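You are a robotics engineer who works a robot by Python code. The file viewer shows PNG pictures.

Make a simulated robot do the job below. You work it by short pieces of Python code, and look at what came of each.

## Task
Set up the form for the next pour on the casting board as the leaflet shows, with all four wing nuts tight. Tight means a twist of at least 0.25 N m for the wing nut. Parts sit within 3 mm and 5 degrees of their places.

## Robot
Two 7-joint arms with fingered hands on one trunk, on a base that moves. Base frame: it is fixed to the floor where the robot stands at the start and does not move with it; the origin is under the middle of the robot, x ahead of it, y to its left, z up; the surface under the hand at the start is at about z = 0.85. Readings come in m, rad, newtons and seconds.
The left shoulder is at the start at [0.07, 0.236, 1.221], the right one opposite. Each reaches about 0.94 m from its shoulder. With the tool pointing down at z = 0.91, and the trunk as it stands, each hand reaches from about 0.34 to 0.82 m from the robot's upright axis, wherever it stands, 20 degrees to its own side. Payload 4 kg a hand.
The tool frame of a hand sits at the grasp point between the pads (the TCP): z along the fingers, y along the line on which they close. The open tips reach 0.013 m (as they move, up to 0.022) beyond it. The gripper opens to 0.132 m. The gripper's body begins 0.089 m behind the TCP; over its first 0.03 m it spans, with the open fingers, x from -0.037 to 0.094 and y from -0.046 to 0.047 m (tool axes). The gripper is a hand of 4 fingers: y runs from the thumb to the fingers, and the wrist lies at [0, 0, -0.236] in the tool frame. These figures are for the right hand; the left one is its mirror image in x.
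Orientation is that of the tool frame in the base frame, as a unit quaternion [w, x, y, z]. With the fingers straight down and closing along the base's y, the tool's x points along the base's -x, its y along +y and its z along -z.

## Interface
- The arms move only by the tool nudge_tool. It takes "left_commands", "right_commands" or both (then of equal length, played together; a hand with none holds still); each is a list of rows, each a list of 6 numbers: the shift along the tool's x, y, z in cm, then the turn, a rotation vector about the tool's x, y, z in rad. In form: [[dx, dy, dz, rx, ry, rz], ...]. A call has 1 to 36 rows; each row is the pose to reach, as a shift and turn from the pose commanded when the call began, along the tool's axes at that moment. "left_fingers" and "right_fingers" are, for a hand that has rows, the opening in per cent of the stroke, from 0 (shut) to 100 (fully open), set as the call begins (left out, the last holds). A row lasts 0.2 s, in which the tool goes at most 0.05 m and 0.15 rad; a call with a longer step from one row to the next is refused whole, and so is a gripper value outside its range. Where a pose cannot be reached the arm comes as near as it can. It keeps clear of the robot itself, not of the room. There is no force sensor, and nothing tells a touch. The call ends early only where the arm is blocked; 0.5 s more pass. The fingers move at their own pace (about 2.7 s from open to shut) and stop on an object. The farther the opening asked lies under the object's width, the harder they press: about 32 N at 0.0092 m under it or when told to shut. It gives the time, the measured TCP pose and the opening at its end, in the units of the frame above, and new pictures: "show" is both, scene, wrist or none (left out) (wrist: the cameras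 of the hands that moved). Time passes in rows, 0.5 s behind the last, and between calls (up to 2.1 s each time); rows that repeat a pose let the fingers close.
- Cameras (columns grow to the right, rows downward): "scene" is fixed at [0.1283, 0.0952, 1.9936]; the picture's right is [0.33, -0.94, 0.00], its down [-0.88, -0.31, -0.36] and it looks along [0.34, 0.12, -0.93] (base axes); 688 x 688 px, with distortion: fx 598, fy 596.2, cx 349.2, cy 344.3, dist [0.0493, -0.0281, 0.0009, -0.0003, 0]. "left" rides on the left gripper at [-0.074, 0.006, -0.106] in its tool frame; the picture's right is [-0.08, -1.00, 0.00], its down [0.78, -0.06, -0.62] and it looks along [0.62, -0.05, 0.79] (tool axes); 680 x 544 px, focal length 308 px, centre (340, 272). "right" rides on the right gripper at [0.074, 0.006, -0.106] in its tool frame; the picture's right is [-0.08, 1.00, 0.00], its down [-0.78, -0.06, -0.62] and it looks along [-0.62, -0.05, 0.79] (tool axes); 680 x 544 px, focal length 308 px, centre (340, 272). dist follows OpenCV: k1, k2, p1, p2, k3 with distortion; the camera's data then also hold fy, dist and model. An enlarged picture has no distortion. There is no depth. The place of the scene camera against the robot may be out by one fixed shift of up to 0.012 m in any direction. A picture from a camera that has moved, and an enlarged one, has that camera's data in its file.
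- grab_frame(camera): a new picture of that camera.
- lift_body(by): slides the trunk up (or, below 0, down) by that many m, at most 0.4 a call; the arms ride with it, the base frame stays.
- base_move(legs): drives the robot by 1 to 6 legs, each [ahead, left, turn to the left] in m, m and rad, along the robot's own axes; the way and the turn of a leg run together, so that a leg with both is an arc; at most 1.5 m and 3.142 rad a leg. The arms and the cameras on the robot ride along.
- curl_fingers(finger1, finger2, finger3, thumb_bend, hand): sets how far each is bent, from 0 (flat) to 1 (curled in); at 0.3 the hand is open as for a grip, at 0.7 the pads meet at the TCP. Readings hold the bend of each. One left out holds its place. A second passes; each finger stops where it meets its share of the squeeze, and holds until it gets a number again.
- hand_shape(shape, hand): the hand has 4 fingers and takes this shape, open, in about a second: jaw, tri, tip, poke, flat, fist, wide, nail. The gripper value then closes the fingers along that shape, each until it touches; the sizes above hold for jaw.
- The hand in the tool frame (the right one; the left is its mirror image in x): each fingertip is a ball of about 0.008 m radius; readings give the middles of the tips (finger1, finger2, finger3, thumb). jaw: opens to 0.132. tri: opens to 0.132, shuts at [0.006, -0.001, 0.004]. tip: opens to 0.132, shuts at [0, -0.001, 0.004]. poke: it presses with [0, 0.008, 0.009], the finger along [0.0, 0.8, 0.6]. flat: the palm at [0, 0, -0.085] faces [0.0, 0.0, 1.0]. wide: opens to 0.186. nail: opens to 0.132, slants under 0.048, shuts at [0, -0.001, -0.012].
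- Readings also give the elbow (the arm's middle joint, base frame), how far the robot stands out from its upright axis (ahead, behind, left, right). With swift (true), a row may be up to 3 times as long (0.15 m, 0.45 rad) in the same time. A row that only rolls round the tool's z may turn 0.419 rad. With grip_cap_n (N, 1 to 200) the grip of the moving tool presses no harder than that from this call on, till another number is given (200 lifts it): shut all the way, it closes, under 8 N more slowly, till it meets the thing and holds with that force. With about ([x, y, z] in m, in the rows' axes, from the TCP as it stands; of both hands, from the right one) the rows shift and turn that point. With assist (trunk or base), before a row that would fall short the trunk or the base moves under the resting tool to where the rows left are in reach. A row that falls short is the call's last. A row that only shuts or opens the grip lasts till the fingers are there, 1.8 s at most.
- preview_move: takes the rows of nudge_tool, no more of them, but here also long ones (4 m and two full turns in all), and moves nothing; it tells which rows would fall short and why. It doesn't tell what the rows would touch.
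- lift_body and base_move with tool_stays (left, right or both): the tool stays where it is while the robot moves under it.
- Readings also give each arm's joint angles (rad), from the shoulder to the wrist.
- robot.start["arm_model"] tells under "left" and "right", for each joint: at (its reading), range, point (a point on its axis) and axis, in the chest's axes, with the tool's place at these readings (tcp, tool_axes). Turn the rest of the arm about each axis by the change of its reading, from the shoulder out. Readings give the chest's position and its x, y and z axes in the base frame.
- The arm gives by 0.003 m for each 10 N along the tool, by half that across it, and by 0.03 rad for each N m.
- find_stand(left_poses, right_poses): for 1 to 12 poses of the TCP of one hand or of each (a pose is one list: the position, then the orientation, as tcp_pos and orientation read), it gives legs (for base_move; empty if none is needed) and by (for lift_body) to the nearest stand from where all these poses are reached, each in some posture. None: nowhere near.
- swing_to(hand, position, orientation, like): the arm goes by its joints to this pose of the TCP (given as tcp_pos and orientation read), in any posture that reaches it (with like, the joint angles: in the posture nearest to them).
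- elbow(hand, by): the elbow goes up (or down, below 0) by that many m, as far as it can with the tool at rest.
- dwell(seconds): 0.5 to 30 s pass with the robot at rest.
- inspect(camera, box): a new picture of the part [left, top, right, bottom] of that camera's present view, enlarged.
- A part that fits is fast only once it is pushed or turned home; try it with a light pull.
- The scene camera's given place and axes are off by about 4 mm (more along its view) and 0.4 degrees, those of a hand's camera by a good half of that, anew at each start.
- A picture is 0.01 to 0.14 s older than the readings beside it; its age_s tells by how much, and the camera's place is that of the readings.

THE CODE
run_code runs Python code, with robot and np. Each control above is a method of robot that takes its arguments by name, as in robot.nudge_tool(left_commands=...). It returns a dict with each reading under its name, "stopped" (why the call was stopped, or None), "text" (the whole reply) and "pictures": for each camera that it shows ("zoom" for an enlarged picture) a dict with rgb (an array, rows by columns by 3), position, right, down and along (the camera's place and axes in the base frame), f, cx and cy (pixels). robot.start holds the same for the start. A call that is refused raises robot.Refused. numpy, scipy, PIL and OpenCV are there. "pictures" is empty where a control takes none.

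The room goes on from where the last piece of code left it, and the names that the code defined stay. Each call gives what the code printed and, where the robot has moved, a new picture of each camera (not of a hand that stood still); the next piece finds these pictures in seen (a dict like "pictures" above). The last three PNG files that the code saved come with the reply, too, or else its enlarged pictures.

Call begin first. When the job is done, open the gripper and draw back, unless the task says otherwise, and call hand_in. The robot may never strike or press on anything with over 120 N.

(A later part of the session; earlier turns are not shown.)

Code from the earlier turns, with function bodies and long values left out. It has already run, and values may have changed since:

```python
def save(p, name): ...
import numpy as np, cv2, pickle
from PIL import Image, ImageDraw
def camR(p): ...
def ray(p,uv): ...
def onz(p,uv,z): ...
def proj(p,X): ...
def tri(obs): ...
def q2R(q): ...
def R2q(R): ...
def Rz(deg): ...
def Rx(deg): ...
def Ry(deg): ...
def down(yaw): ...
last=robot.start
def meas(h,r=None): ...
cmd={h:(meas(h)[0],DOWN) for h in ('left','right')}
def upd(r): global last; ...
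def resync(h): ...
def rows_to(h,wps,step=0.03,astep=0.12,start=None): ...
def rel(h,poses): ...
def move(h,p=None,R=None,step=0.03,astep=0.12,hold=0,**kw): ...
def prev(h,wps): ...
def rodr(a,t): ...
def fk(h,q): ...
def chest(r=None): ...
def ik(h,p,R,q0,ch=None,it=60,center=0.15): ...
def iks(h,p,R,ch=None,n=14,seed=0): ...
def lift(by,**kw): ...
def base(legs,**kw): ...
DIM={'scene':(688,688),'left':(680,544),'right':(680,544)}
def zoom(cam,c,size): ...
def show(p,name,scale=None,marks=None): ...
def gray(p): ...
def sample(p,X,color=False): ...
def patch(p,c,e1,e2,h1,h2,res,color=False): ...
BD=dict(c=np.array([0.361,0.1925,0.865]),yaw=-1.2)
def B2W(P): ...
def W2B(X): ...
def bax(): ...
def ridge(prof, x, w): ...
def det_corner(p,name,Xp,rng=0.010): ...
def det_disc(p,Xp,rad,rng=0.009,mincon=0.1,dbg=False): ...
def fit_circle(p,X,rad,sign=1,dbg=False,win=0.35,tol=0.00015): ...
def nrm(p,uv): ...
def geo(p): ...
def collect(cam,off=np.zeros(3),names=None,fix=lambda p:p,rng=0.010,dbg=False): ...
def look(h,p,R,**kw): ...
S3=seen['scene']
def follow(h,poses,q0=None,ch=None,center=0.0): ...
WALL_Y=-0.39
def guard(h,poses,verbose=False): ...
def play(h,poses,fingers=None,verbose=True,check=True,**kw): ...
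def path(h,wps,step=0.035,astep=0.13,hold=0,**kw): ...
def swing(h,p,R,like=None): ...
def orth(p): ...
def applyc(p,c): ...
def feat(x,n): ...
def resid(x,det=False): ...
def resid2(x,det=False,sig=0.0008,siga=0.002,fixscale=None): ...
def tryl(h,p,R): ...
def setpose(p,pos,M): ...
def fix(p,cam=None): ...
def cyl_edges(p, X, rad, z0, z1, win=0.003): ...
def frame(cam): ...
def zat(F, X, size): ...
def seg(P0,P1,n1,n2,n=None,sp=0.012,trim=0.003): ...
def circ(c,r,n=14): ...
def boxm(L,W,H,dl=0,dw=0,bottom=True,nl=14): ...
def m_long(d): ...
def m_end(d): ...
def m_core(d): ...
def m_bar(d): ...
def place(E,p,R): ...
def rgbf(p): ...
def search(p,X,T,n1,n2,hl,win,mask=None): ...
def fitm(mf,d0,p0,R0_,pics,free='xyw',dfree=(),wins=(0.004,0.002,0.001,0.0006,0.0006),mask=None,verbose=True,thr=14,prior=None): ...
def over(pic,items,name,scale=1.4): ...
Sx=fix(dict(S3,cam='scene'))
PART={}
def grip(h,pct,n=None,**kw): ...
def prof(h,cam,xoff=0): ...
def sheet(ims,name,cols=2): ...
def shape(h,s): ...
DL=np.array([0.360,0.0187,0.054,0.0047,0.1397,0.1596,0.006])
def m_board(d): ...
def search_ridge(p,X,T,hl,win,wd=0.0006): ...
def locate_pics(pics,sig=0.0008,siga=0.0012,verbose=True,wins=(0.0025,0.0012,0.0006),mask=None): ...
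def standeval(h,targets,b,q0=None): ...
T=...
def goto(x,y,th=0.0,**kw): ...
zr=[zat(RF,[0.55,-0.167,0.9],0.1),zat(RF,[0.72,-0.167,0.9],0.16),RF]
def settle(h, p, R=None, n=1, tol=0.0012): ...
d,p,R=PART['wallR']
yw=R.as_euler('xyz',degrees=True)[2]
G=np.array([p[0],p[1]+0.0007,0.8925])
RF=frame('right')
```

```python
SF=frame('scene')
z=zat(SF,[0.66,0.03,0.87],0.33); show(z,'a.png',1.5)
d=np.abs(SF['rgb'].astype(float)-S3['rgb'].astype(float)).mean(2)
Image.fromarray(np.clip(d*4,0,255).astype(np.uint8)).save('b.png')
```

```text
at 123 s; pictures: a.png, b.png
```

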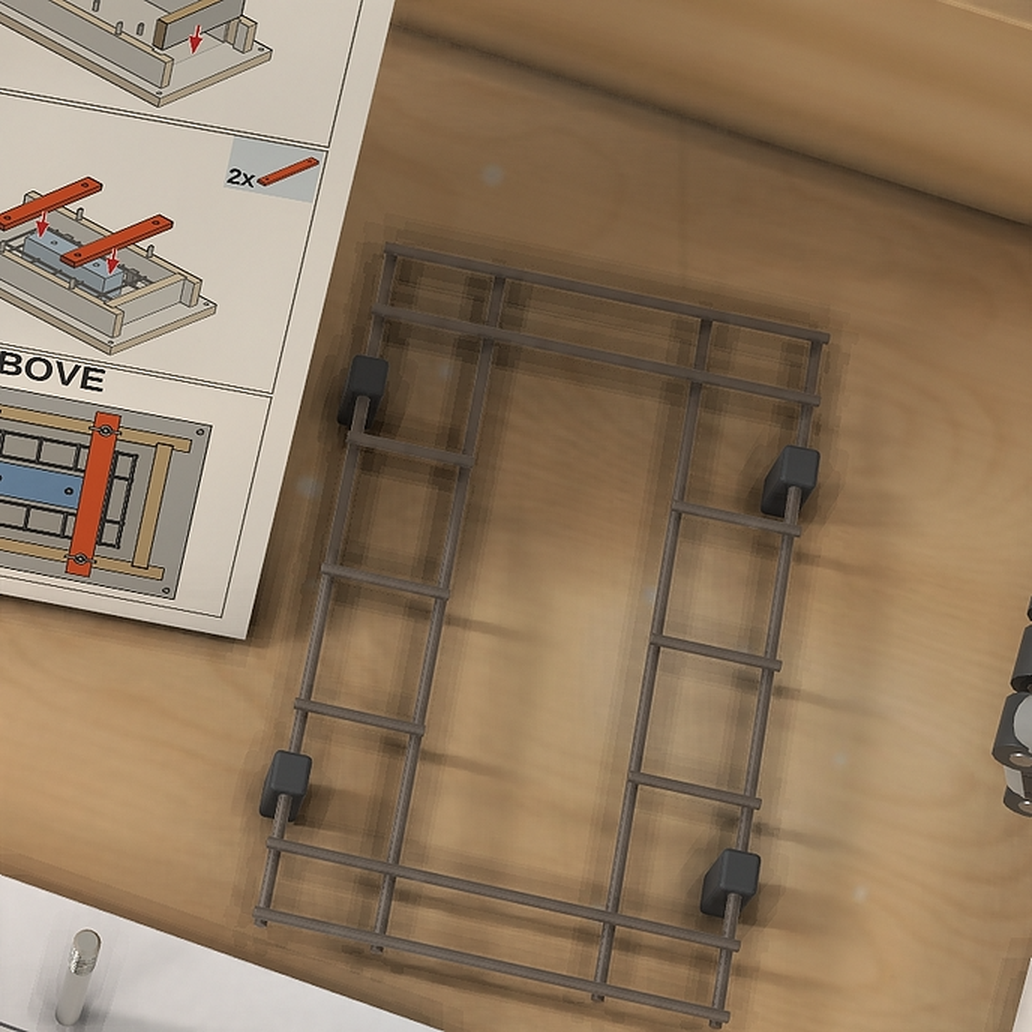

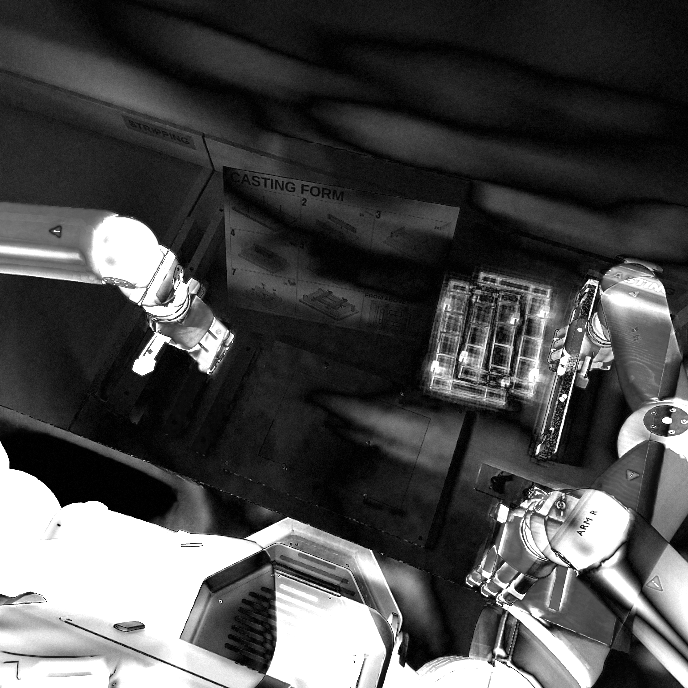

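```python
show(RF,'a.png')
H=zr[2]
for a,b in [((412,19),(531,397.5)),((412,101),(535,371))]:
    print(tri([(H,a),(Sx,b)]), onz(H,a,0.875))
print(onz(H,(415,200),0.875),onz(Sx,(551,289),0.875))
```

```text
(array([ 0.5499, -0.1168,  0.8679]), array([0.0013, 0.0013])) [ 0.5509 -0.1171  0.875 ]
(array([ 0.5967, -0.113 ,  0.8772]), array([0.004, 0.004])) [ 0.5937 -0.1149  0.875 ]
[ 0.6658 -0.1087  0.875 ] [ 0.7864 -0.1014  0.875 ]
at 123 s; pictures: a.png
```

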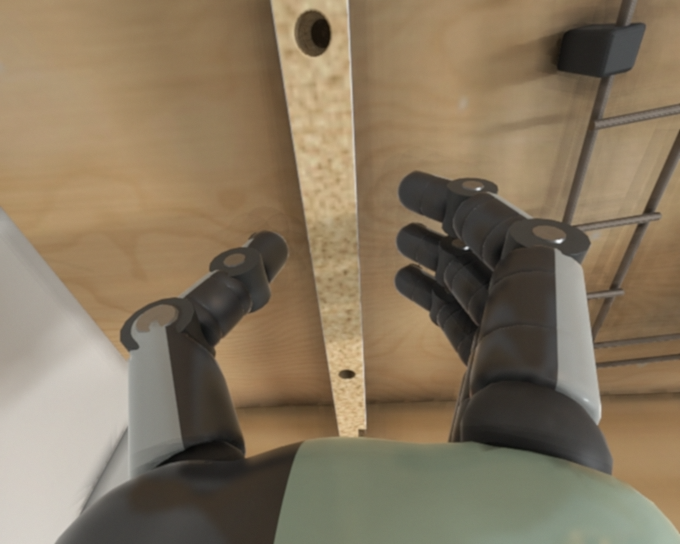

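```python
move('left',[0.30,0.56,1.08],down(120),fingers=100)
path('right',[([0.626,-0.1656,1.04],down(-1)),([0.46,0.0,1.04],down(-1)),([0.455,0.03,1.04],down(88.9)),(B2W([0.0995,0,0.16]),down(88.92))],step=0.02,astep=0.1,hold=2)
print(last['right_elbow'],last['right_joint angles'],last['right_fingertips'])
```

```text
Traceback (most recent call last):
  File "code40", line 2, in <module>
    move('left',[0.30,0.56,1.08],down(120),fingers=100)
    ~~~~^^^^^^^^^^^^^^^^^^^^^^^^^^^^^^^^^^^^^^^^^^^^^^^
  File "code6", line 56, in move
    return play(h,poses,**kw)
  File "code19", line 16, in play
    if check and (max(np.linalg.norm(p-cmd[h][0]) for p,R in poses)>0.012 or max((cmd[h][1].inv()*R).magnitude() for p,R in poses)>0.1): guard(h,poses)
                                                                                                                                         ~~~~~^^^^^^^^^
  File "code19", line 13, in guard
    if er>0.004: raise RuntimeError('guard: unreachable %.3f q %s'%(er,qf))
                 ^^^^^^^^^^^^^^^^^^^^^^^^^^^^^^^^^^^^^^^^^^^^^^^^^^^^^^^^^^
RuntimeError: guard: unreachable 0.008 q [ 2.2035  1.4068 -2.2134  2.4305 -1.4661  0.0504 -0.0556]
at 123 s; pictures: none, as the robot has not moved
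```

```python
move('left',[0.39,0.56,1.08],down(110),fingers=100)
path('right',[([0.626,-0.1656,1.04],down(-1)),([0.46,0.0,1.04],down(-1)),([0.455,0.03,1.04],down(88.9)),(B2W([0.0995,0,0.16]),down(88.92))],step=0.02,astep=0.1,hold=2)
print(last['right_elbow'],last['right_joint angles'],last['right_fingertips'])
```

```text
left at [0.3898 0.5618 1.0797] err mm [-0.2  1.8 -0.3] deg [ 0.19 -0.13  0.04] w 0.1319
right at [0.4564 0.1889 1.0268] err mm [-0.8 -1.9 -0.1] deg [-0.08  0.08 -0.22] w 0.0127
[0.3826, -0.0655, 1.4476] [1.815, 0.175, -2.011, 1.728, -1.143, 0.176, -0.009] [[0.0232, 0.0141, 0.0046], [-0.0002, 0.0147, 0.005], [-0.0238, 0.0135, 0.0041], [-0.0005, -0.0167, 0.0035]]
at 136 s; pictures: scene, right, left
```

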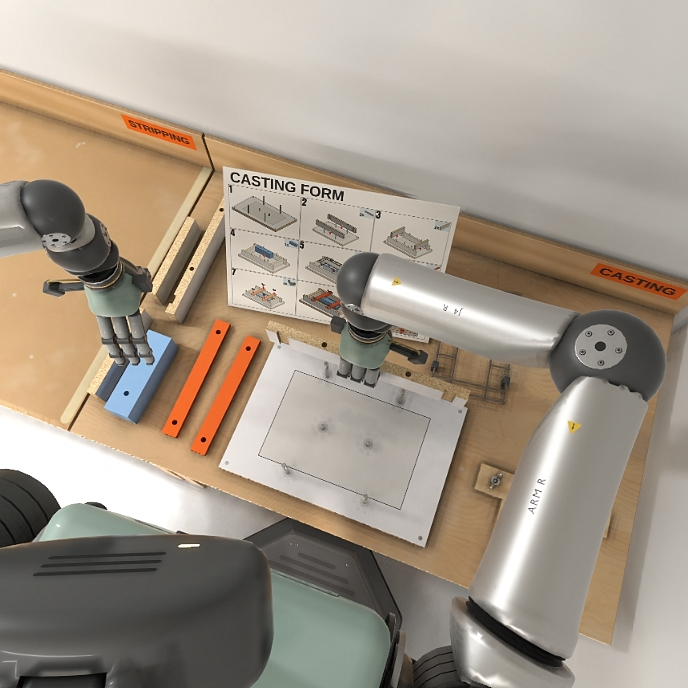

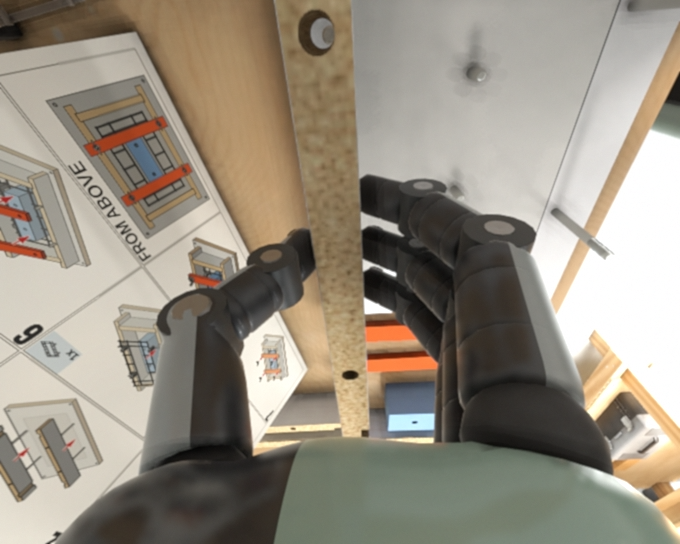

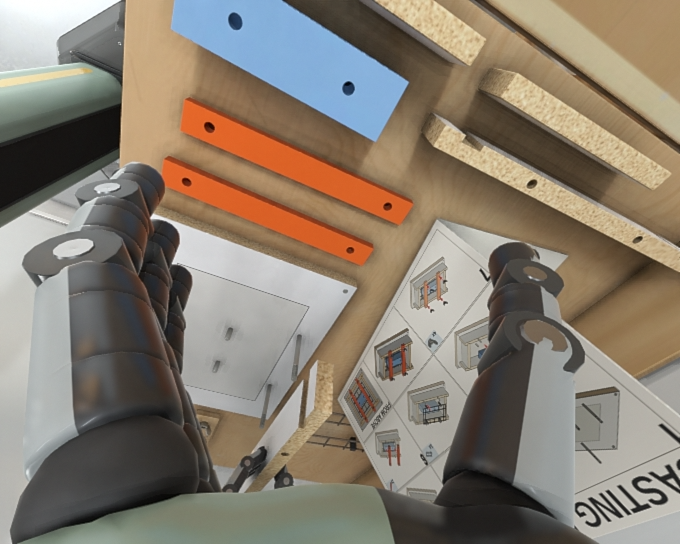

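```python
move('left',[0.36,0.44,1.02],Rx(-15)*down(103),hold=2)
def shots(cam,targets=(),loc=True,full=True,verbose=True,mask=None):
    F=frame(cam); ps=[F]
    for X,size in targets:
        X=np.array(X); uv=proj(F,X)[0]; W,H=DIM[cam]
        if (X-F['position'])@F['along']>0.03 and 0<uv[0]<W and 0<uv[1]<H: ps.append(zat(F,X,size))
    if loc and cam!='scene': ps=locate_pics(ps,verbose=verbose,mask=mask)
    return ps if full else ps[1:]
def inhand(h,p,R):
    a,A=cmd[h]; return A.inv().apply(p-a),A.inv()*R
def held(h,ih):
    a,A=cmd[h]; return a+A.apply(ih[0]),A*ih[1]
def rep(p,R,pt,Rt,pts=()):
    e=Rz(-BD['yaw']).apply(p-pt)*1000; ea=np.degrees(Rz(-BD['yaw']).apply((R*Rt.inv()).as_rotvec()))
    print('off mm',e.round(2),'deg',ea.round(2),[ (Rz(-BD['yaw']).apply(p+R.apply(q)-pt-Rt.apply(q))*1000).round(2) for q in pts])
def corr(h,p,R,pt,Rt):
    dR=Rt*R.inv(); a,A=cmd[h]; return pt+dR.apply(a-p),dR*A
TGT={'wallR':(B2W([0.0995,0,0]),Rz(BD['yaw']+90)),'wallL':(B2W([-0.0995,0,0]),Rz(BD['yaw']-90))}
p=B2W([0.0995,0,0.16-0.0445]); R=TGT['wallR'][1]
def wallshots(p,R,cams=('scene','left','right')):
    P=[]
    w=lambda x,z:p+R.apply([x,0,z])
    for c in cams:
        if c=='scene': P+=shots(c,[(w(0.11,0.03),0.18),(w(-0.11,0.03),0.18)],full=False)
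        else: P+=shots(c,[(w(0.1,0.01),0.2),(w(-0.075,0.03),0.12 )])
    return P
P=wallshots(p,R)
d,p,R=fitm(m_long,DL,p,R,P,free='xyzuvw',wins=(0.005,0.003,0.002,0.001,0.0006,0.0006))
rep(p,R,*TGT['wallR'],[[0.075,0,0],[-0.075,0,0]])
sheet([over(q,[(m_long(DL),p,R)],'t.png',1) for q in P[:4]],'a.png'); sheet([over(q,[(m_long(DL),p,R)],'t.png',1) for q in P[4:]],'b.png')
import os; os.remove('t.png')
```

```text
left at [0.3577 0.441  1.018 ] err mm [-2.3  1.  -2. ] deg [-0.22  0.07  0.01] w 0.1319
loc left [-0.09  0.02 -0.28] [-0.007 -0.002 -0.056] inl 175 211 sd [0.24 0.11 0.15]
loc right [-1.57  0.68 -1.76] [0.038 0.037 0.007] inl 52 83 sd [0.32 0.49 0.2 ]
fit p [0.4592 0.1906 0.982 ] eul [-0.48  0.02 88.84] d  inl [(45, 51), (50, 52), (62, 105), (92, 102), (55, 58), (5, 14), (0, 10), (5, 10)] sd [0.06 0.04 0.03 0.03 0.13 0.02]
off mm [  2.02  -0.1  115.12] deg [-0.02 -0.48 -0.07] [array([  2.12,  -0.1 , 115.09]), array([  1.93,  -0.1 , 115.14])]
at 138 s; pictures: scene, left, a.png, b.png
```

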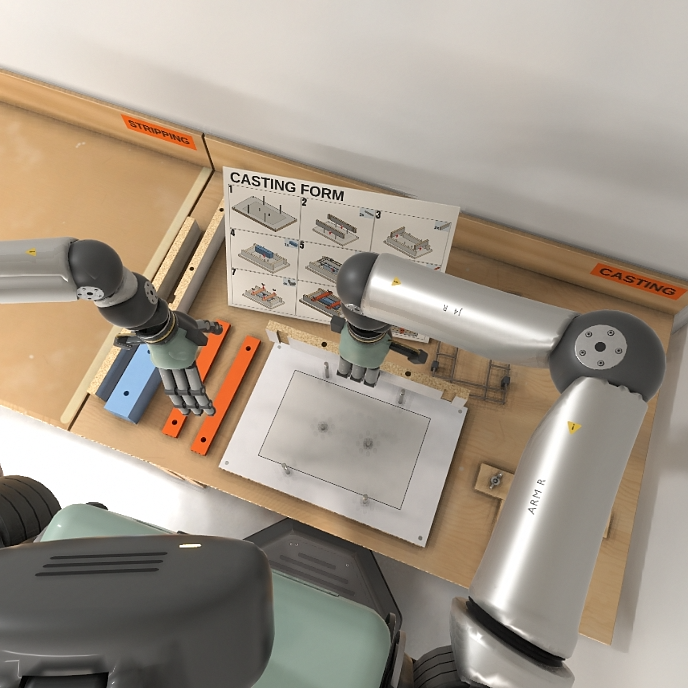

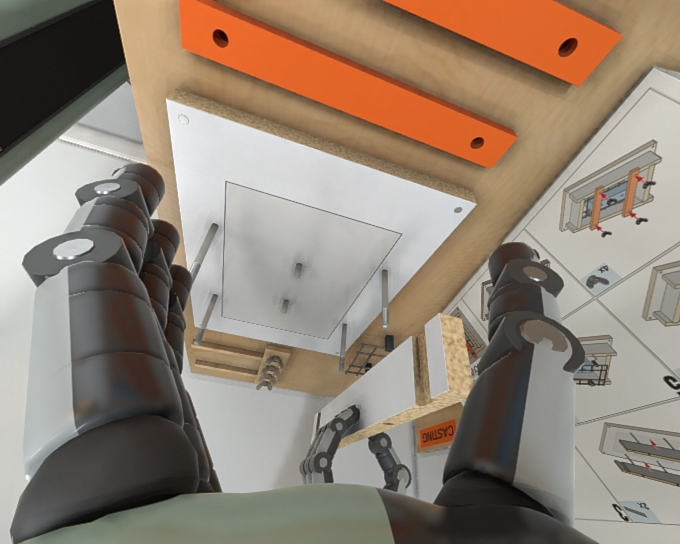

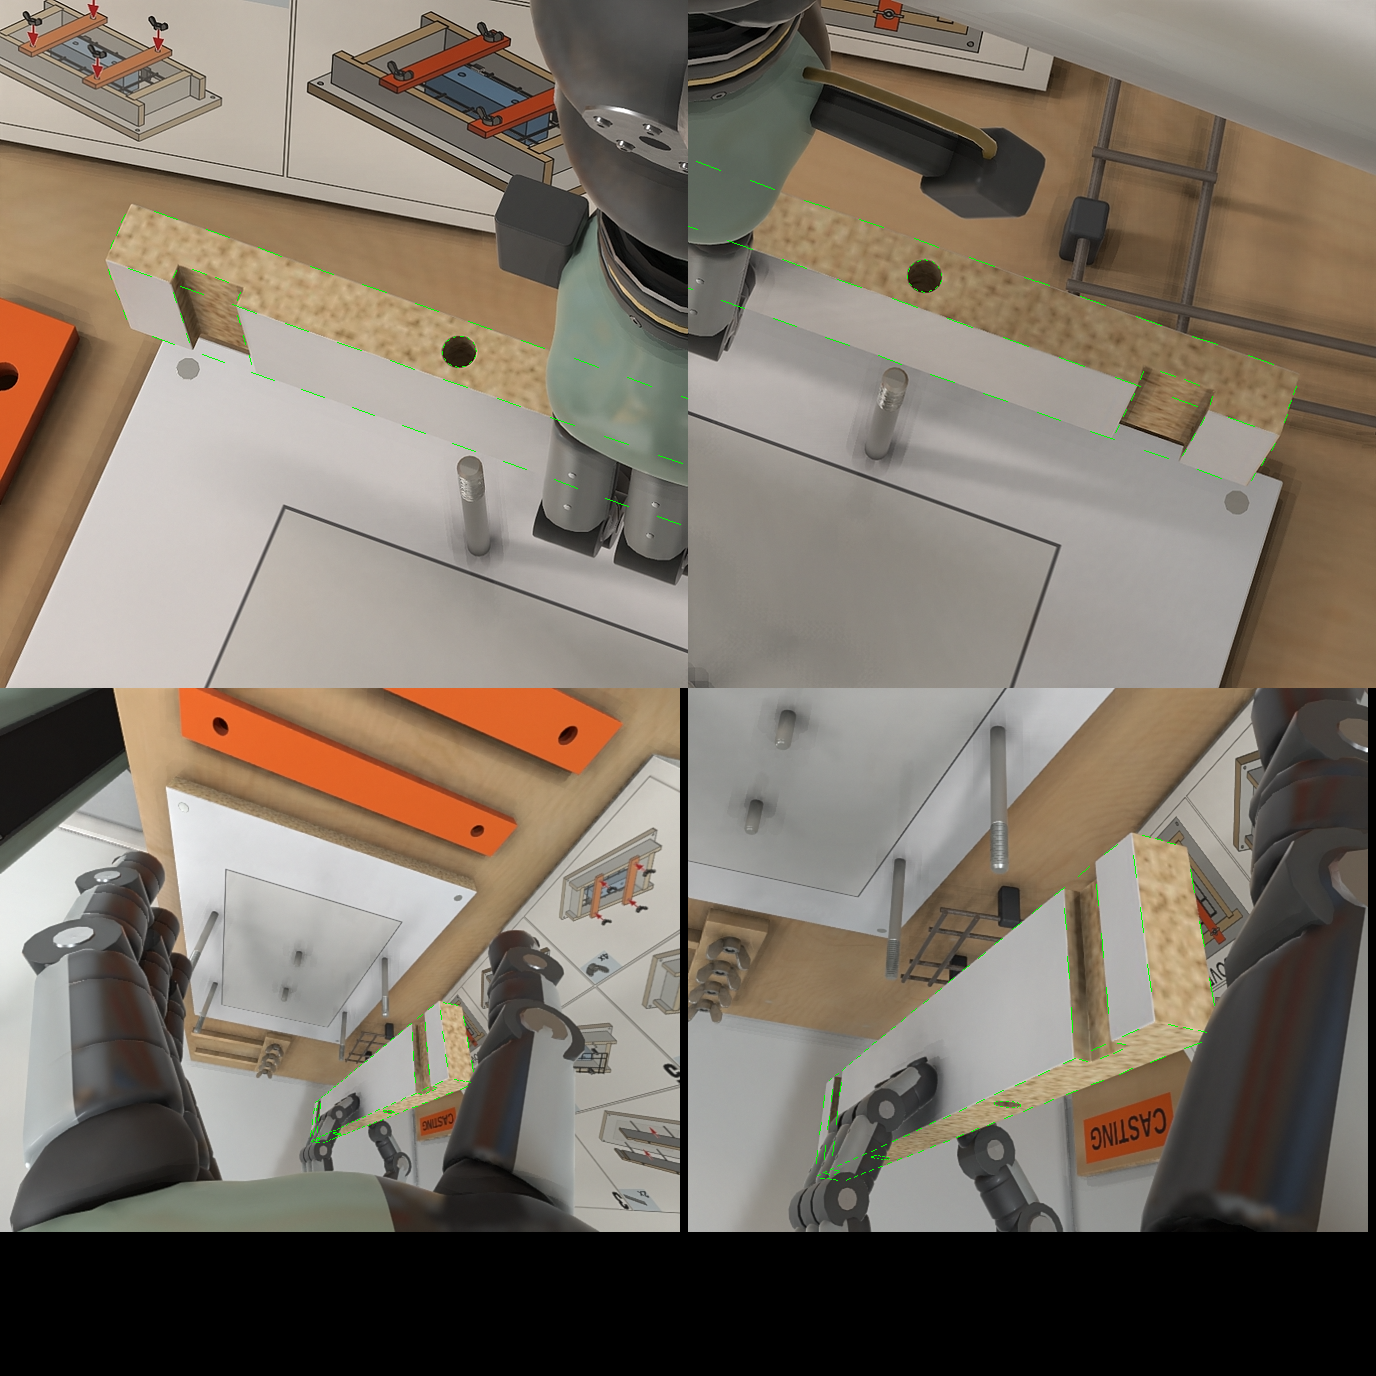

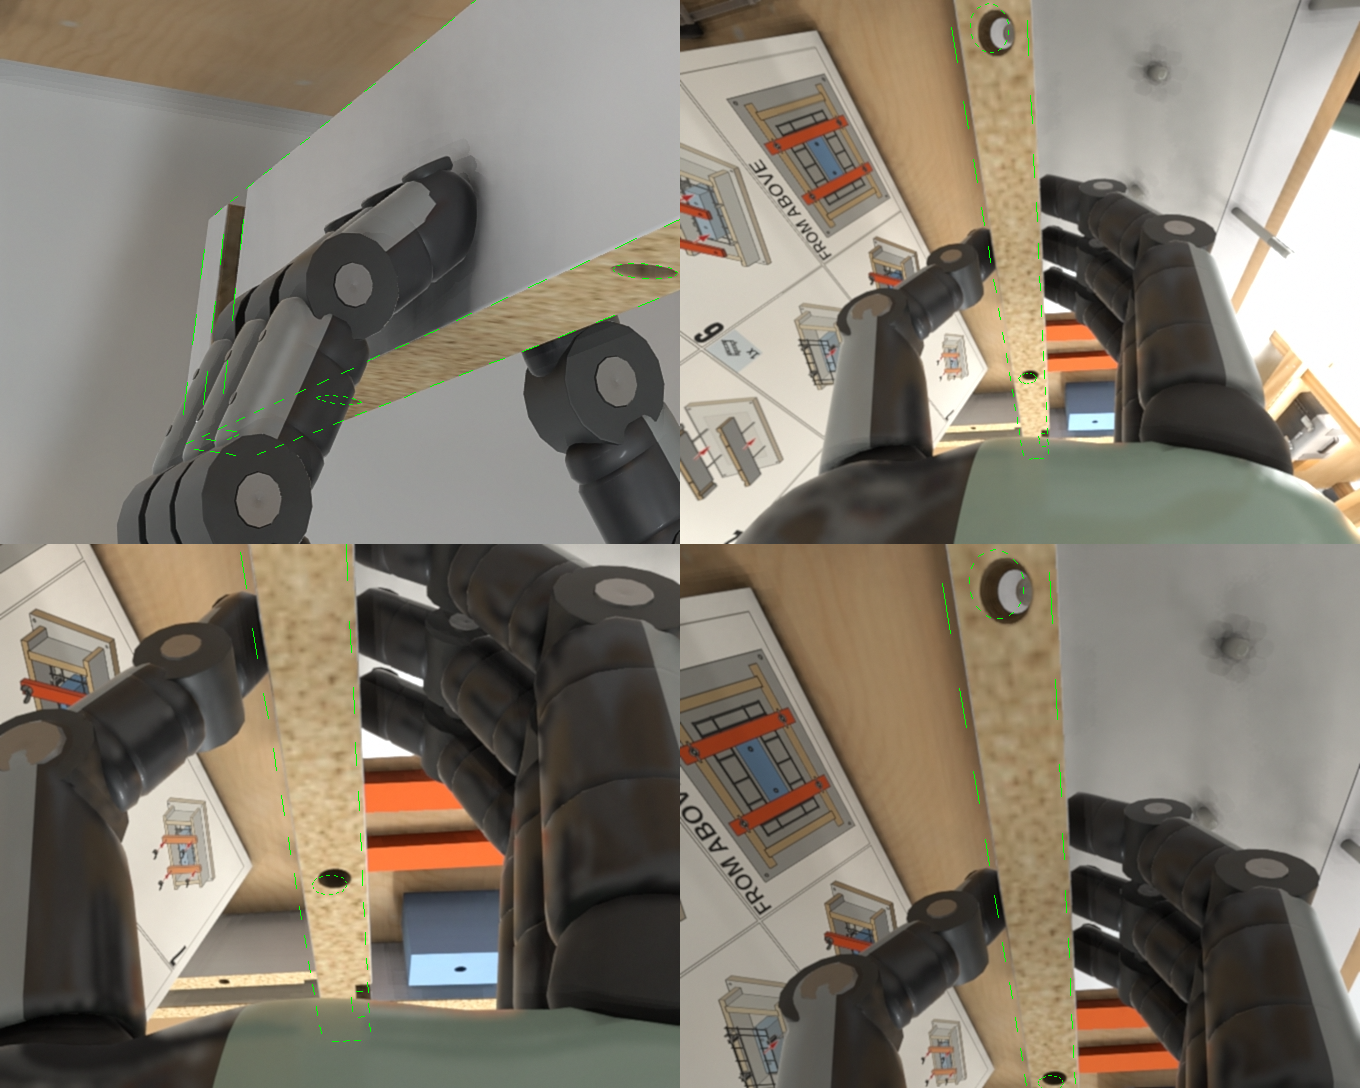

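```python
def servo(h,name,p,R,dz,shotf,mf,dd,step=0.008,wins=(0.002,0.001,0.0006,0.0006),pts=(),off=(0,0,0)):
    pt,Rt=TGT[name]; pt=pt+np.array([0,0,dz])+Rz(BD['yaw']).apply(off)
    a,A=corr(h,p,R,pt,Rt); move(h,a,A,step=step,hold=2)
    P=shotf(pt,Rt); d,p,R=fitm(mf,dd,pt,Rt,P,free='xyzuvw',wins=wins); rep(p,R,*TGT[name],pts)
    return p,R,P
HP=[[0.075,0,0],[-0.075,0,0]]
sf=lambda p,R: wallshots(p,R,('scene','left'))
p,R,P=servo('right','wallR',p,R,0.081,sf,m_long,DL,pts=HP)
z=zoom('right',(318,46),92)
sheet([Image.fromarray(z['rgb']),over(P[3],[(m_long(DL),p,R)],'a.png',1)],'a.png')
```

```text
right at [0.4561 0.1903 0.9929] err mm [ 0.5 -0.6  0.1] deg [-0.11 -0.4   0.2 ] w 0.0127
loc left [-0.14  0.05 -0.23] [-0.01  -0.014 -0.056] inl 187 223 sd [0.22 0.1  0.14]
fit p [0.4582 0.1916 0.9482] eul [-0.47  0.11 89.35] d  inl [(41, 51), (48, 53), (77, 111), (99, 111), (61, 63)] sd [0.05 0.04 0.03 0.03 0.11 0.02]
off mm [ 0.94  0.84 81.28] deg [-0.11 -0.47  0.43] [array([ 0.37,  0.84, 81.14]), array([ 1.51,  0.84, 81.43])]
at 139 s; pictures: scene, right, a.png
```

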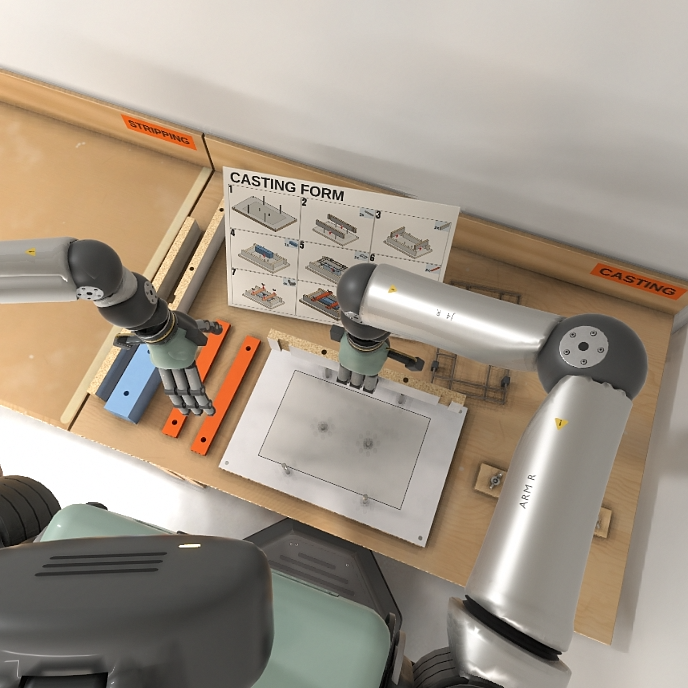

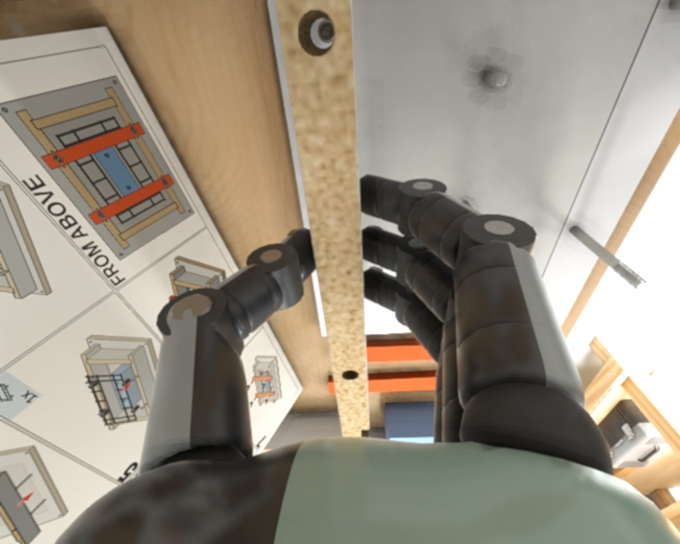

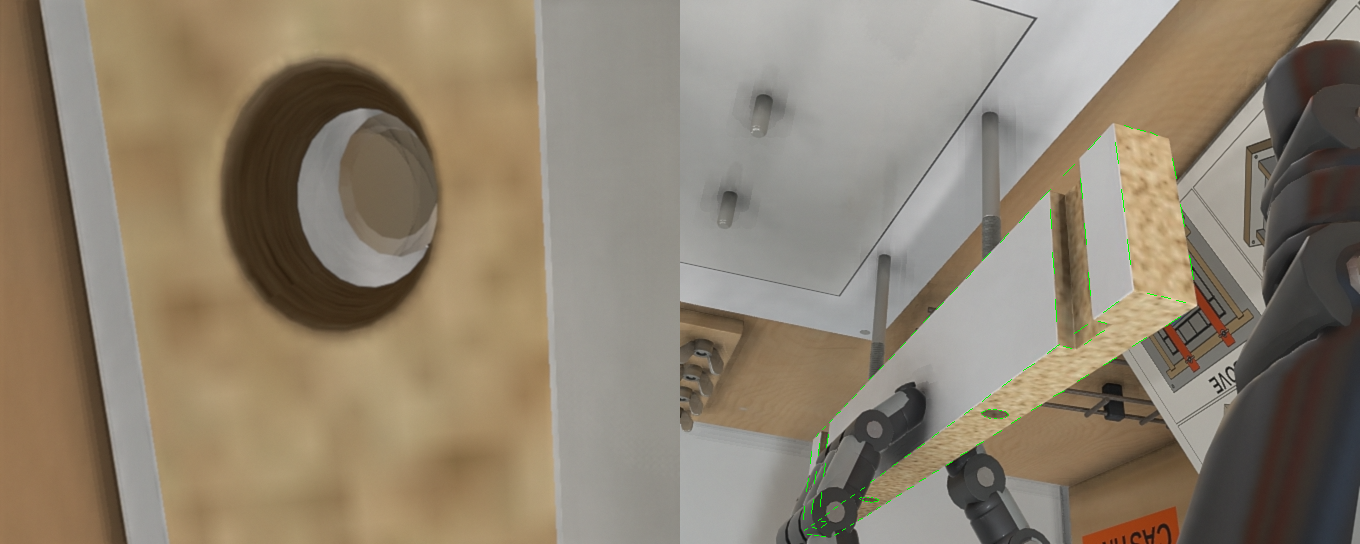

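```python
def maxerr(p,R,name,pts,off=(0,0,0)):
    pt,Rt=TGT[name]; pt=pt+Rz(BD['yaw']).apply(off)
    return max(np.linalg.norm((p+R.apply(q)-pt-Rt.apply(q))[:2]) for q in pts)
for i in range(4):
    p,R,P=servo('right','wallR',p,R,0.079,sf,m_long,DL,pts=HP)
    if maxerr(p,R,'wallR',HP)<0.0005: break
z=zoom('right',(318,46),92)
sheet([Image.fromarray(z['rgb']),over(P[3],[(m_long(DL),p,R)],'a.png',1)],'a.png')
```

```text
right at [0.4549 0.1892 0.9909] err mm [-0.1 -0.8  0.4] deg [-0.06 -0.06  0.15] w 0.0127
loc left [-0.18  0.04 -0.26] [-0.013 -0.014 -0.056] inl 193 229 sd [0.22 0.1  0.14]
fit p [0.4566 0.191  0.9457] eul [ 0.29 -0.12 88.86] d  inl [(42, 51), (46, 54), (73, 110), (102, 111), (61, 66)] sd [0.05 0.05 0.03 0.03 0.11 0.03]
off mm [-0.58  0.22 78.85] deg [ 0.12  0.29 -0.06] [array([-0.5 ,  0.22, 79.01]), array([-0.65,  0.22, 78.69])]
right at [0.455  0.1892 0.9911] err mm [-0.3 -0.7  0.4] deg [0.07 0.23 0.09] w 0.0127
loc left [-0.12  0.11 -0.26] [-0.012 -0.015 -0.057] inl 192 230 sd [0.22 0.1  0.14]
fit p [0.4568 0.1911 0.9459] eul [ 0.22 -0.12 88.86] d  inl [(43, 50), (46, 53), (77, 108), (99, 110), (62, 64)] sd [0.05 0.05 0.03 0.03 0.11 0.03]
off mm [-0.47  0.28 78.99] deg [ 0.12  0.22 -0.06] [array([-0.39,  0.28, 79.14]), array([-0.54,  0.28, 78.83])]
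right at [0.4551 0.1893 0.9919] err mm [-0.5 -0.4  1.2] deg [-0.14 -0.2  -0.05] w 0.0127
loc left [-0.2   0.09 -0.26] [-0.016 -0.018 -0.057] inl 192 230 sd [0.22 0.1  0.14]
fit p [0.4578 0.19   0.946 ] eul [-0.31  0.23 88.86] d  inl [(39, 49), (46, 54), (73, 109), (97, 108), (58, 65)] sd [0.05 0.05 0.03 0.03 0.11 0.03]
off mm [ 0.59 -0.79 79.07] deg [-0.23 -0.31 -0.06] [array([ 0.67, -0.79, 78.77]), array([ 0.51, -0.79, 79.37])]
right at [0.4549 0.1907 0.9902] err mm [-0.4  0.4 -0.4] deg [ 0.04 -0.1  -0.03] w 0.0127
loc left [-0.19  0.07 -0.28] [-0.013 -0.016 -0.057] inl 190 229 sd [0.22 0.1  0.14]
fit p [0.4564 0.1911 0.9455] eul [-0.1  -0.18 88.85] d  inl [(45, 51), (51, 54), (72, 109), (99, 110), (60, 66)] sd [0.05 0.04 0.03 0.03 0.1  0.02]
off mm [-0.83  0.28 78.61] deg [ 0.18 -0.1  -0.07] [array([-0.74,  0.28, 78.84]), array([-0.92,  0.28, 78.37])]
at 142 s; pictures: scene, a.png
```

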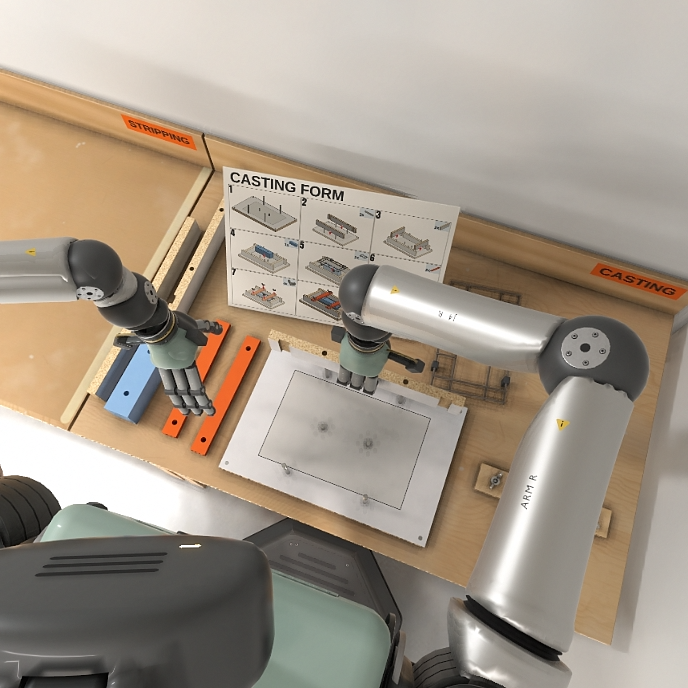

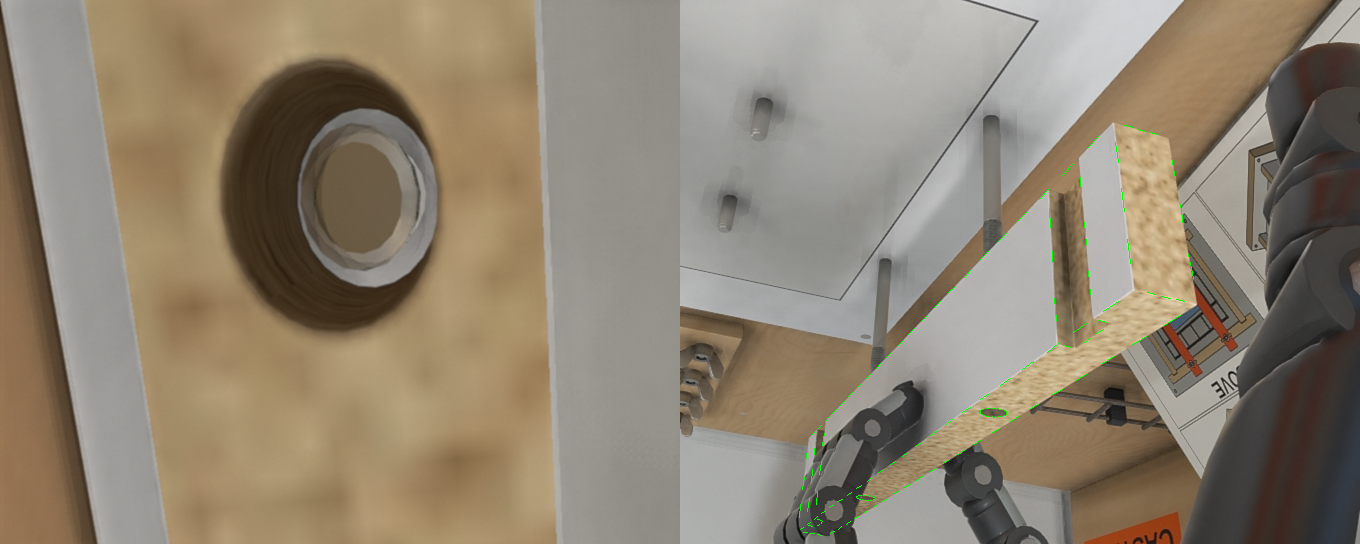

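```python
def dmove(h,d,step=0.002,hold=1,**kw): return move(h,cmd[h][0]+np.array(d),step=step,hold=hold,**kw)
def check(name,p,R,shotf,mf,dd,pts=(),wins=(0.003,0.0015,0.001,0.0006)):
    P=shotf(p,R); d,p,R=fitm(mf,dd,p,R,P,free='xyzuvw',wins=wins); rep(p,R,*TGT[name],pts); return p,R,P
dmove('right',[0,0,-0.010],step=0.0015)
p,R,P=check('wallR',p+[0,0,-0.010],R,sf,m_long,DL,HP)
z=zoom('right',(318,46),92)
sheet([Image.fromarray(z['rgb']),over(P[3],[(m_long(DL),p,R)],'a.png',1)],'a.png')
```

```text
right at [0.4545 0.1899 0.9816] err mm [-0.8 -0.4  1. ] deg [ 0.04 -0.1  -0.03] w 0.0127
loc left [-0.24  0.12 -0.27] [-0.012 -0.022 -0.052] inl 190 237 sd [0.22 0.09 0.14]
fit p [0.4565 0.1907 0.9362] eul [ 0.25 -0.07 88.97] d  inl [(33, 50), (40, 53), (70, 108), (93, 106), (54, 64)] sd [0.05 0.05 0.04 0.04 0.12 0.03]
off mm [-0.67 -0.04 69.27] deg [0.07 0.25 0.06] [array([-0.74, -0.04, 69.37]), array([-0.6 , -0.04, 69.18])]
at 144 s; pictures: scene, right, a.png
```

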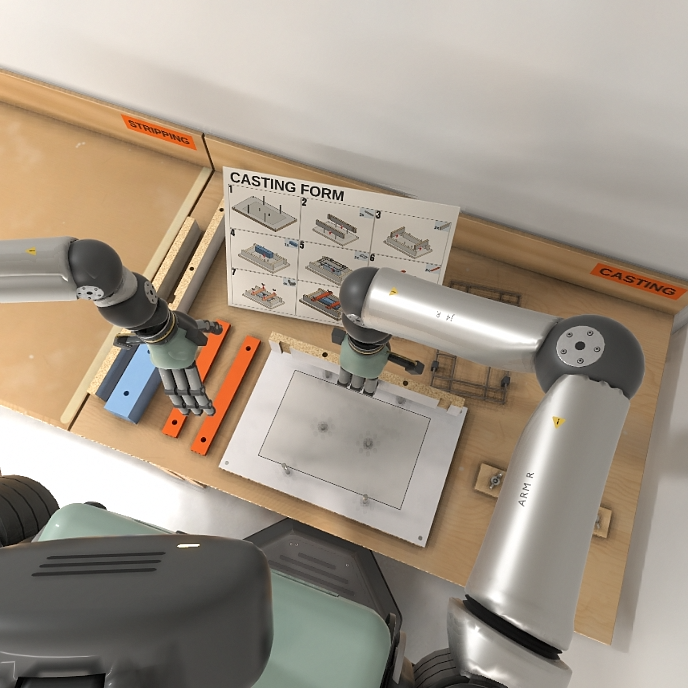

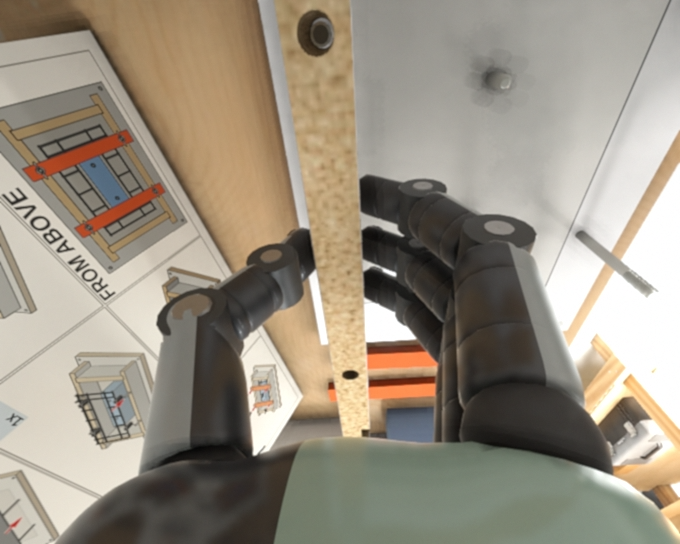

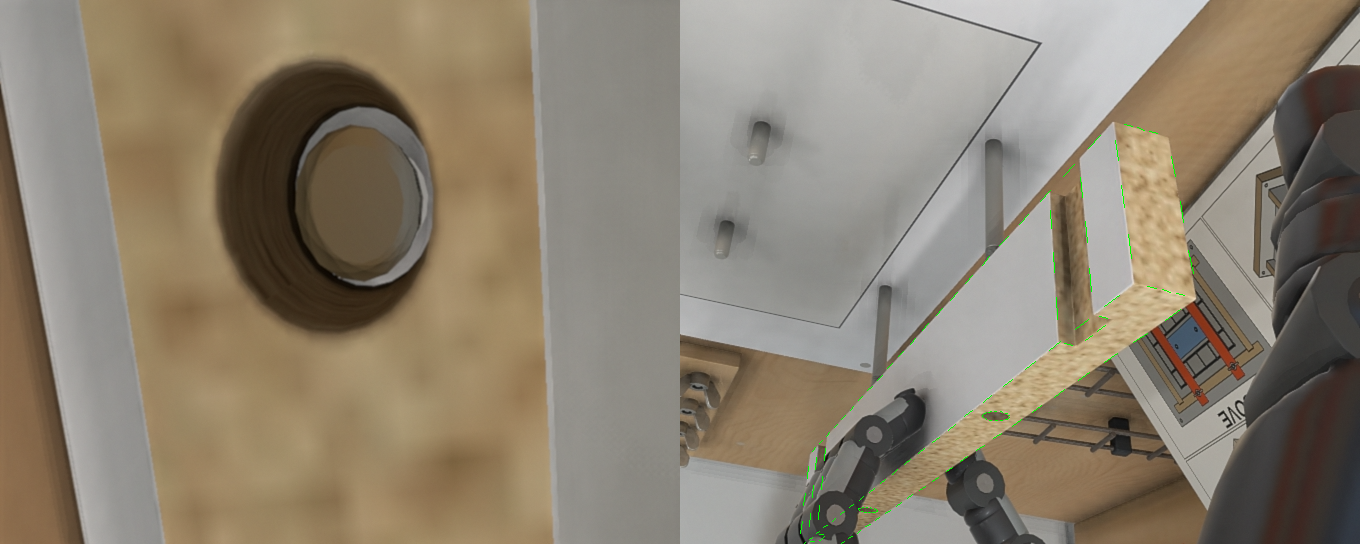

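```python
for dz,dx in ((0.022,0.0004),(0.022,0),(0.022,0)):
    dmove('right',[dx,0,-dz],step=0.003)
    z0=p[2]-dz
    p,R,P=check('wallR',p+[0,0,-dz],R,sf,m_long,DL,HP)
    if p[2]-z0>0.003: print('lag'); break
sheet([over(P[0],[(m_long(DL),p,R)],'a.png',1),over(P[3],[(m_long(DL),p,R)],'a.png',1)],'a.png')
```

```text
right at [0.454  0.19   0.9584] err mm [-1.7 -0.3 -0.2] deg [-0.04 -0.02 -0.03] w 0.0127
loc left [ 0.    0.01 -0.25] [-0.013  0.001 -0.064] inl 171 209 sd [0.24 0.08 0.14]
fit p [0.4567 0.1905 0.9131] eul [ 0.52  0.03 89.06] d  inl [(31, 51), (40, 56), (55, 101), (78, 102), (46, 62)] sd [0.07 0.05 0.05 0.05 0.13 0.03]
off mm [-0.51 -0.23 46.15] deg [-0.03  0.52  0.14] [array([-0.69, -0.23, 46.11]), array([-0.32, -0.23, 46.2 ])]
right at [0.4558 0.1893 0.9375] err mm [ 0.1 -1.   0.9] deg [-0.04 -0.02 -0.03] w 0.0127
loc left [ 0.03  0.05 -0.29] [-0.013  0.014 -0.065] inl 180 214 sd [0.23 0.07 0.14]
fit p [0.4577 0.1904 0.8913] eul [ 0.11  0.06 89.06] d  inl [(39, 53), (50, 58), (61, 110), (76, 87), (48, 51)] sd [0.05 0.05 0.04 0.05 0.11 0.03]
off mm [ 0.53 -0.34 24.38] deg [-0.06  0.11  0.15] [array([ 0.34, -0.34, 24.3 ]), array([ 0.72, -0.34, 24.47])]
right at [0.4556 0.1907 0.9146] err mm [-0.1  0.4 -0. ] deg [-0.04 -0.02 -0.03] w 0.0127
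loc left [-0.11 -0.01 -0.3 ] [-0.016  0.006 -0.051] inl 141 179 sd [0.26 0.07 0.14]
fit p [0.4566 0.1914 0.8698] eul [-0.1   0.07 89.04] d  inl [(37, 53), (37, 55), (54, 105), (51, 75), (36, 44)] sd [0.06 0.06 0.06 0.06 0.13 0.04]
off mm [-0.58  0.66  2.87] deg [-0.07 -0.1   0.12] [array([-0.74,  0.66,  2.78]), array([-0.43,  0.66,  2.96])]
at 150 s; pictures: scene, right, a.png
```

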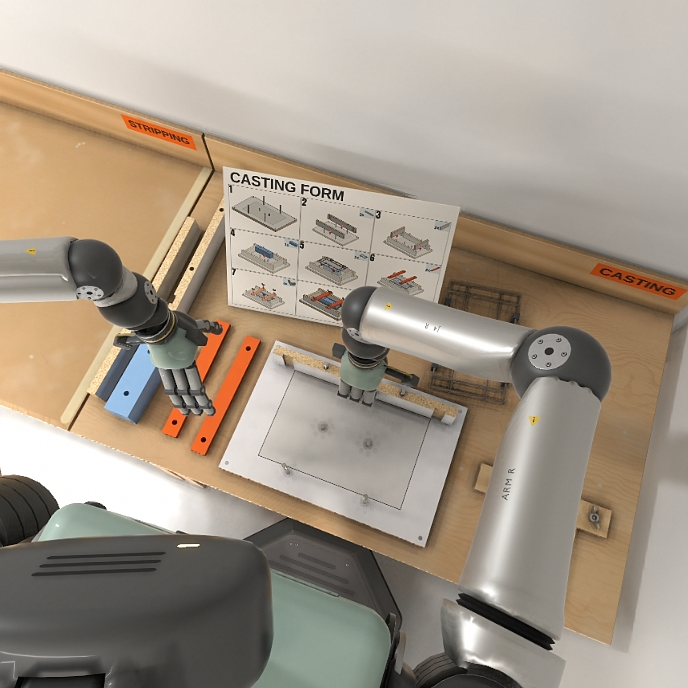

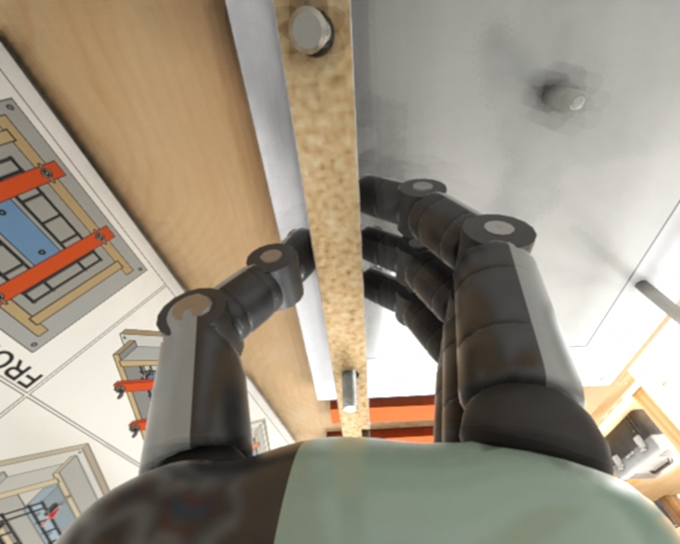

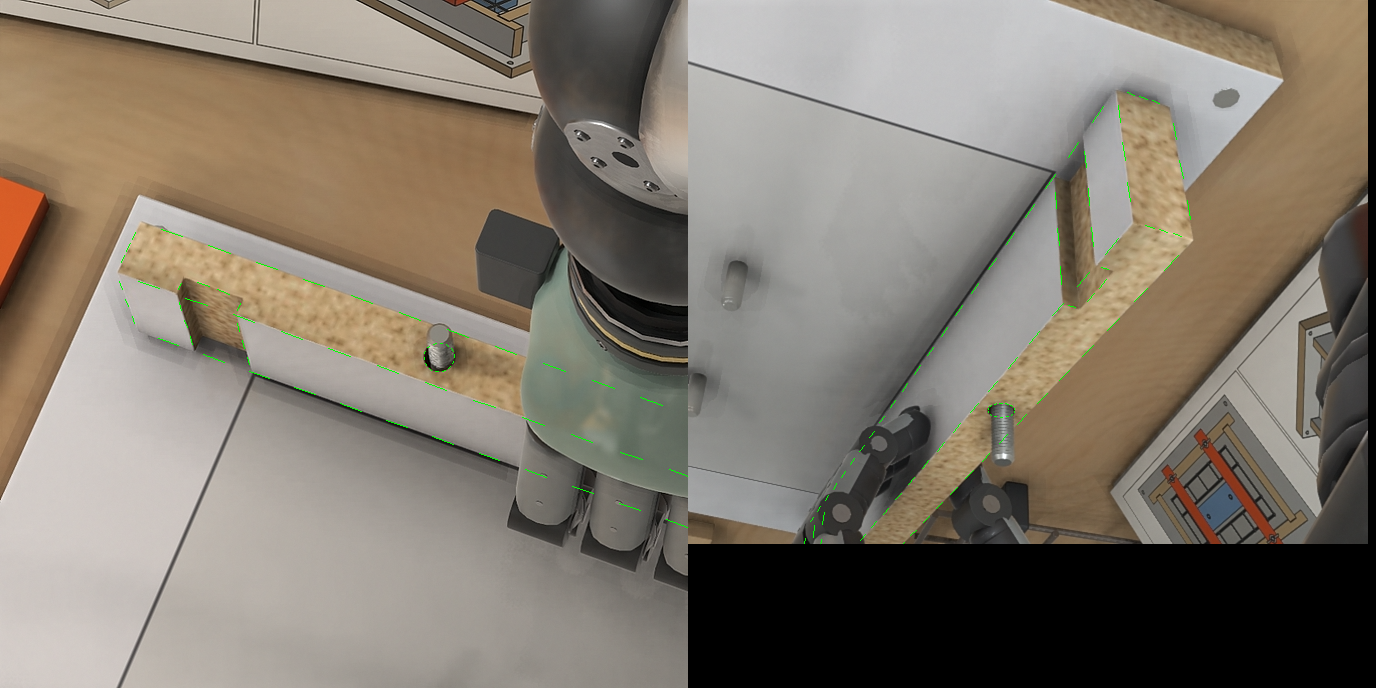

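```python
dmove('right',[0.0008,-0.0005,-0.0048],step=0.001,hold=2)
grip('right',18,n=4); grip('right',34,n=4)
dmove('right',[0,0,0.10],step=0.015)
p,R,P=check('wallR',TGT['wallR'][0],TGT['wallR'][1],sf,m_long,DL,HP)
d,p,R=fitm(m_long,DL,p,R,P,free='xyw',dfree=range(7),wins=(0.001,0.0006)); rep(p,R,*TGT['wallR'])
sheet([over(P[0],[(m_long(DL),p,R)],'a.png',1),over(P[3],[(m_long(DL),p,R)],'a.png',1)],'a.png')
```

```text
right at [0.456  0.1917 0.9139] err mm [-0.5  1.9  4.1] deg [-0.04 -0.02 -0.03] w 0.0128
right at [0.457  0.1888 0.9113] err mm [ 0.5 -1.   1.5] deg [-0.04 -0.02 -0.03] w 0.0226
right at [0.457  0.1888 0.9113] err mm [ 0.5 -1.   1.5] deg [-0.04 -0.02 -0.03] w 0.0434
right at [0.456  0.1883 1.011 ] err mm [-0.5 -1.5  1.2] deg [-0.12 -0.1  -0.03] w 0.0434
loc left [-0.02  0.04 -0.3 ] [-0.013  0.011 -0.062] inl 172 210 sd [0.24 0.07 0.14]
fit p [0.4571 0.1907 0.8672] eul [ 1.04  0.01 89.02] d  inl [(37, 49), (36, 54), (52, 122), (66, 79), (61, 78)] sd [0.05 0.06 0.06 0.05 0.1  0.03]
off mm [-0.11 -0.04  0.32] deg [-0.01  1.04  0.1 ] [array([-0.24, -0.04,  0.32]), array([ 0.02, -0.04,  0.33])]
fit p [0.4571 0.191  0.8672] eul [ 1.04  0.01 89.01] d [359.59  18.59  54.01   4.4  139.39 159.59   5.5 ] inl [(39, 49), (51, 55), (58, 121), (68, 78), (64, 77)] sd [0.03 0.04 0.02 0.15 0.05 0.05 0.06 0.08 0.08 0.1 ]
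off mm [-0.13  0.19  0.32] deg [-0.01  1.04  0.09] []
at 157 s; pictures: scene, right, a.png
```

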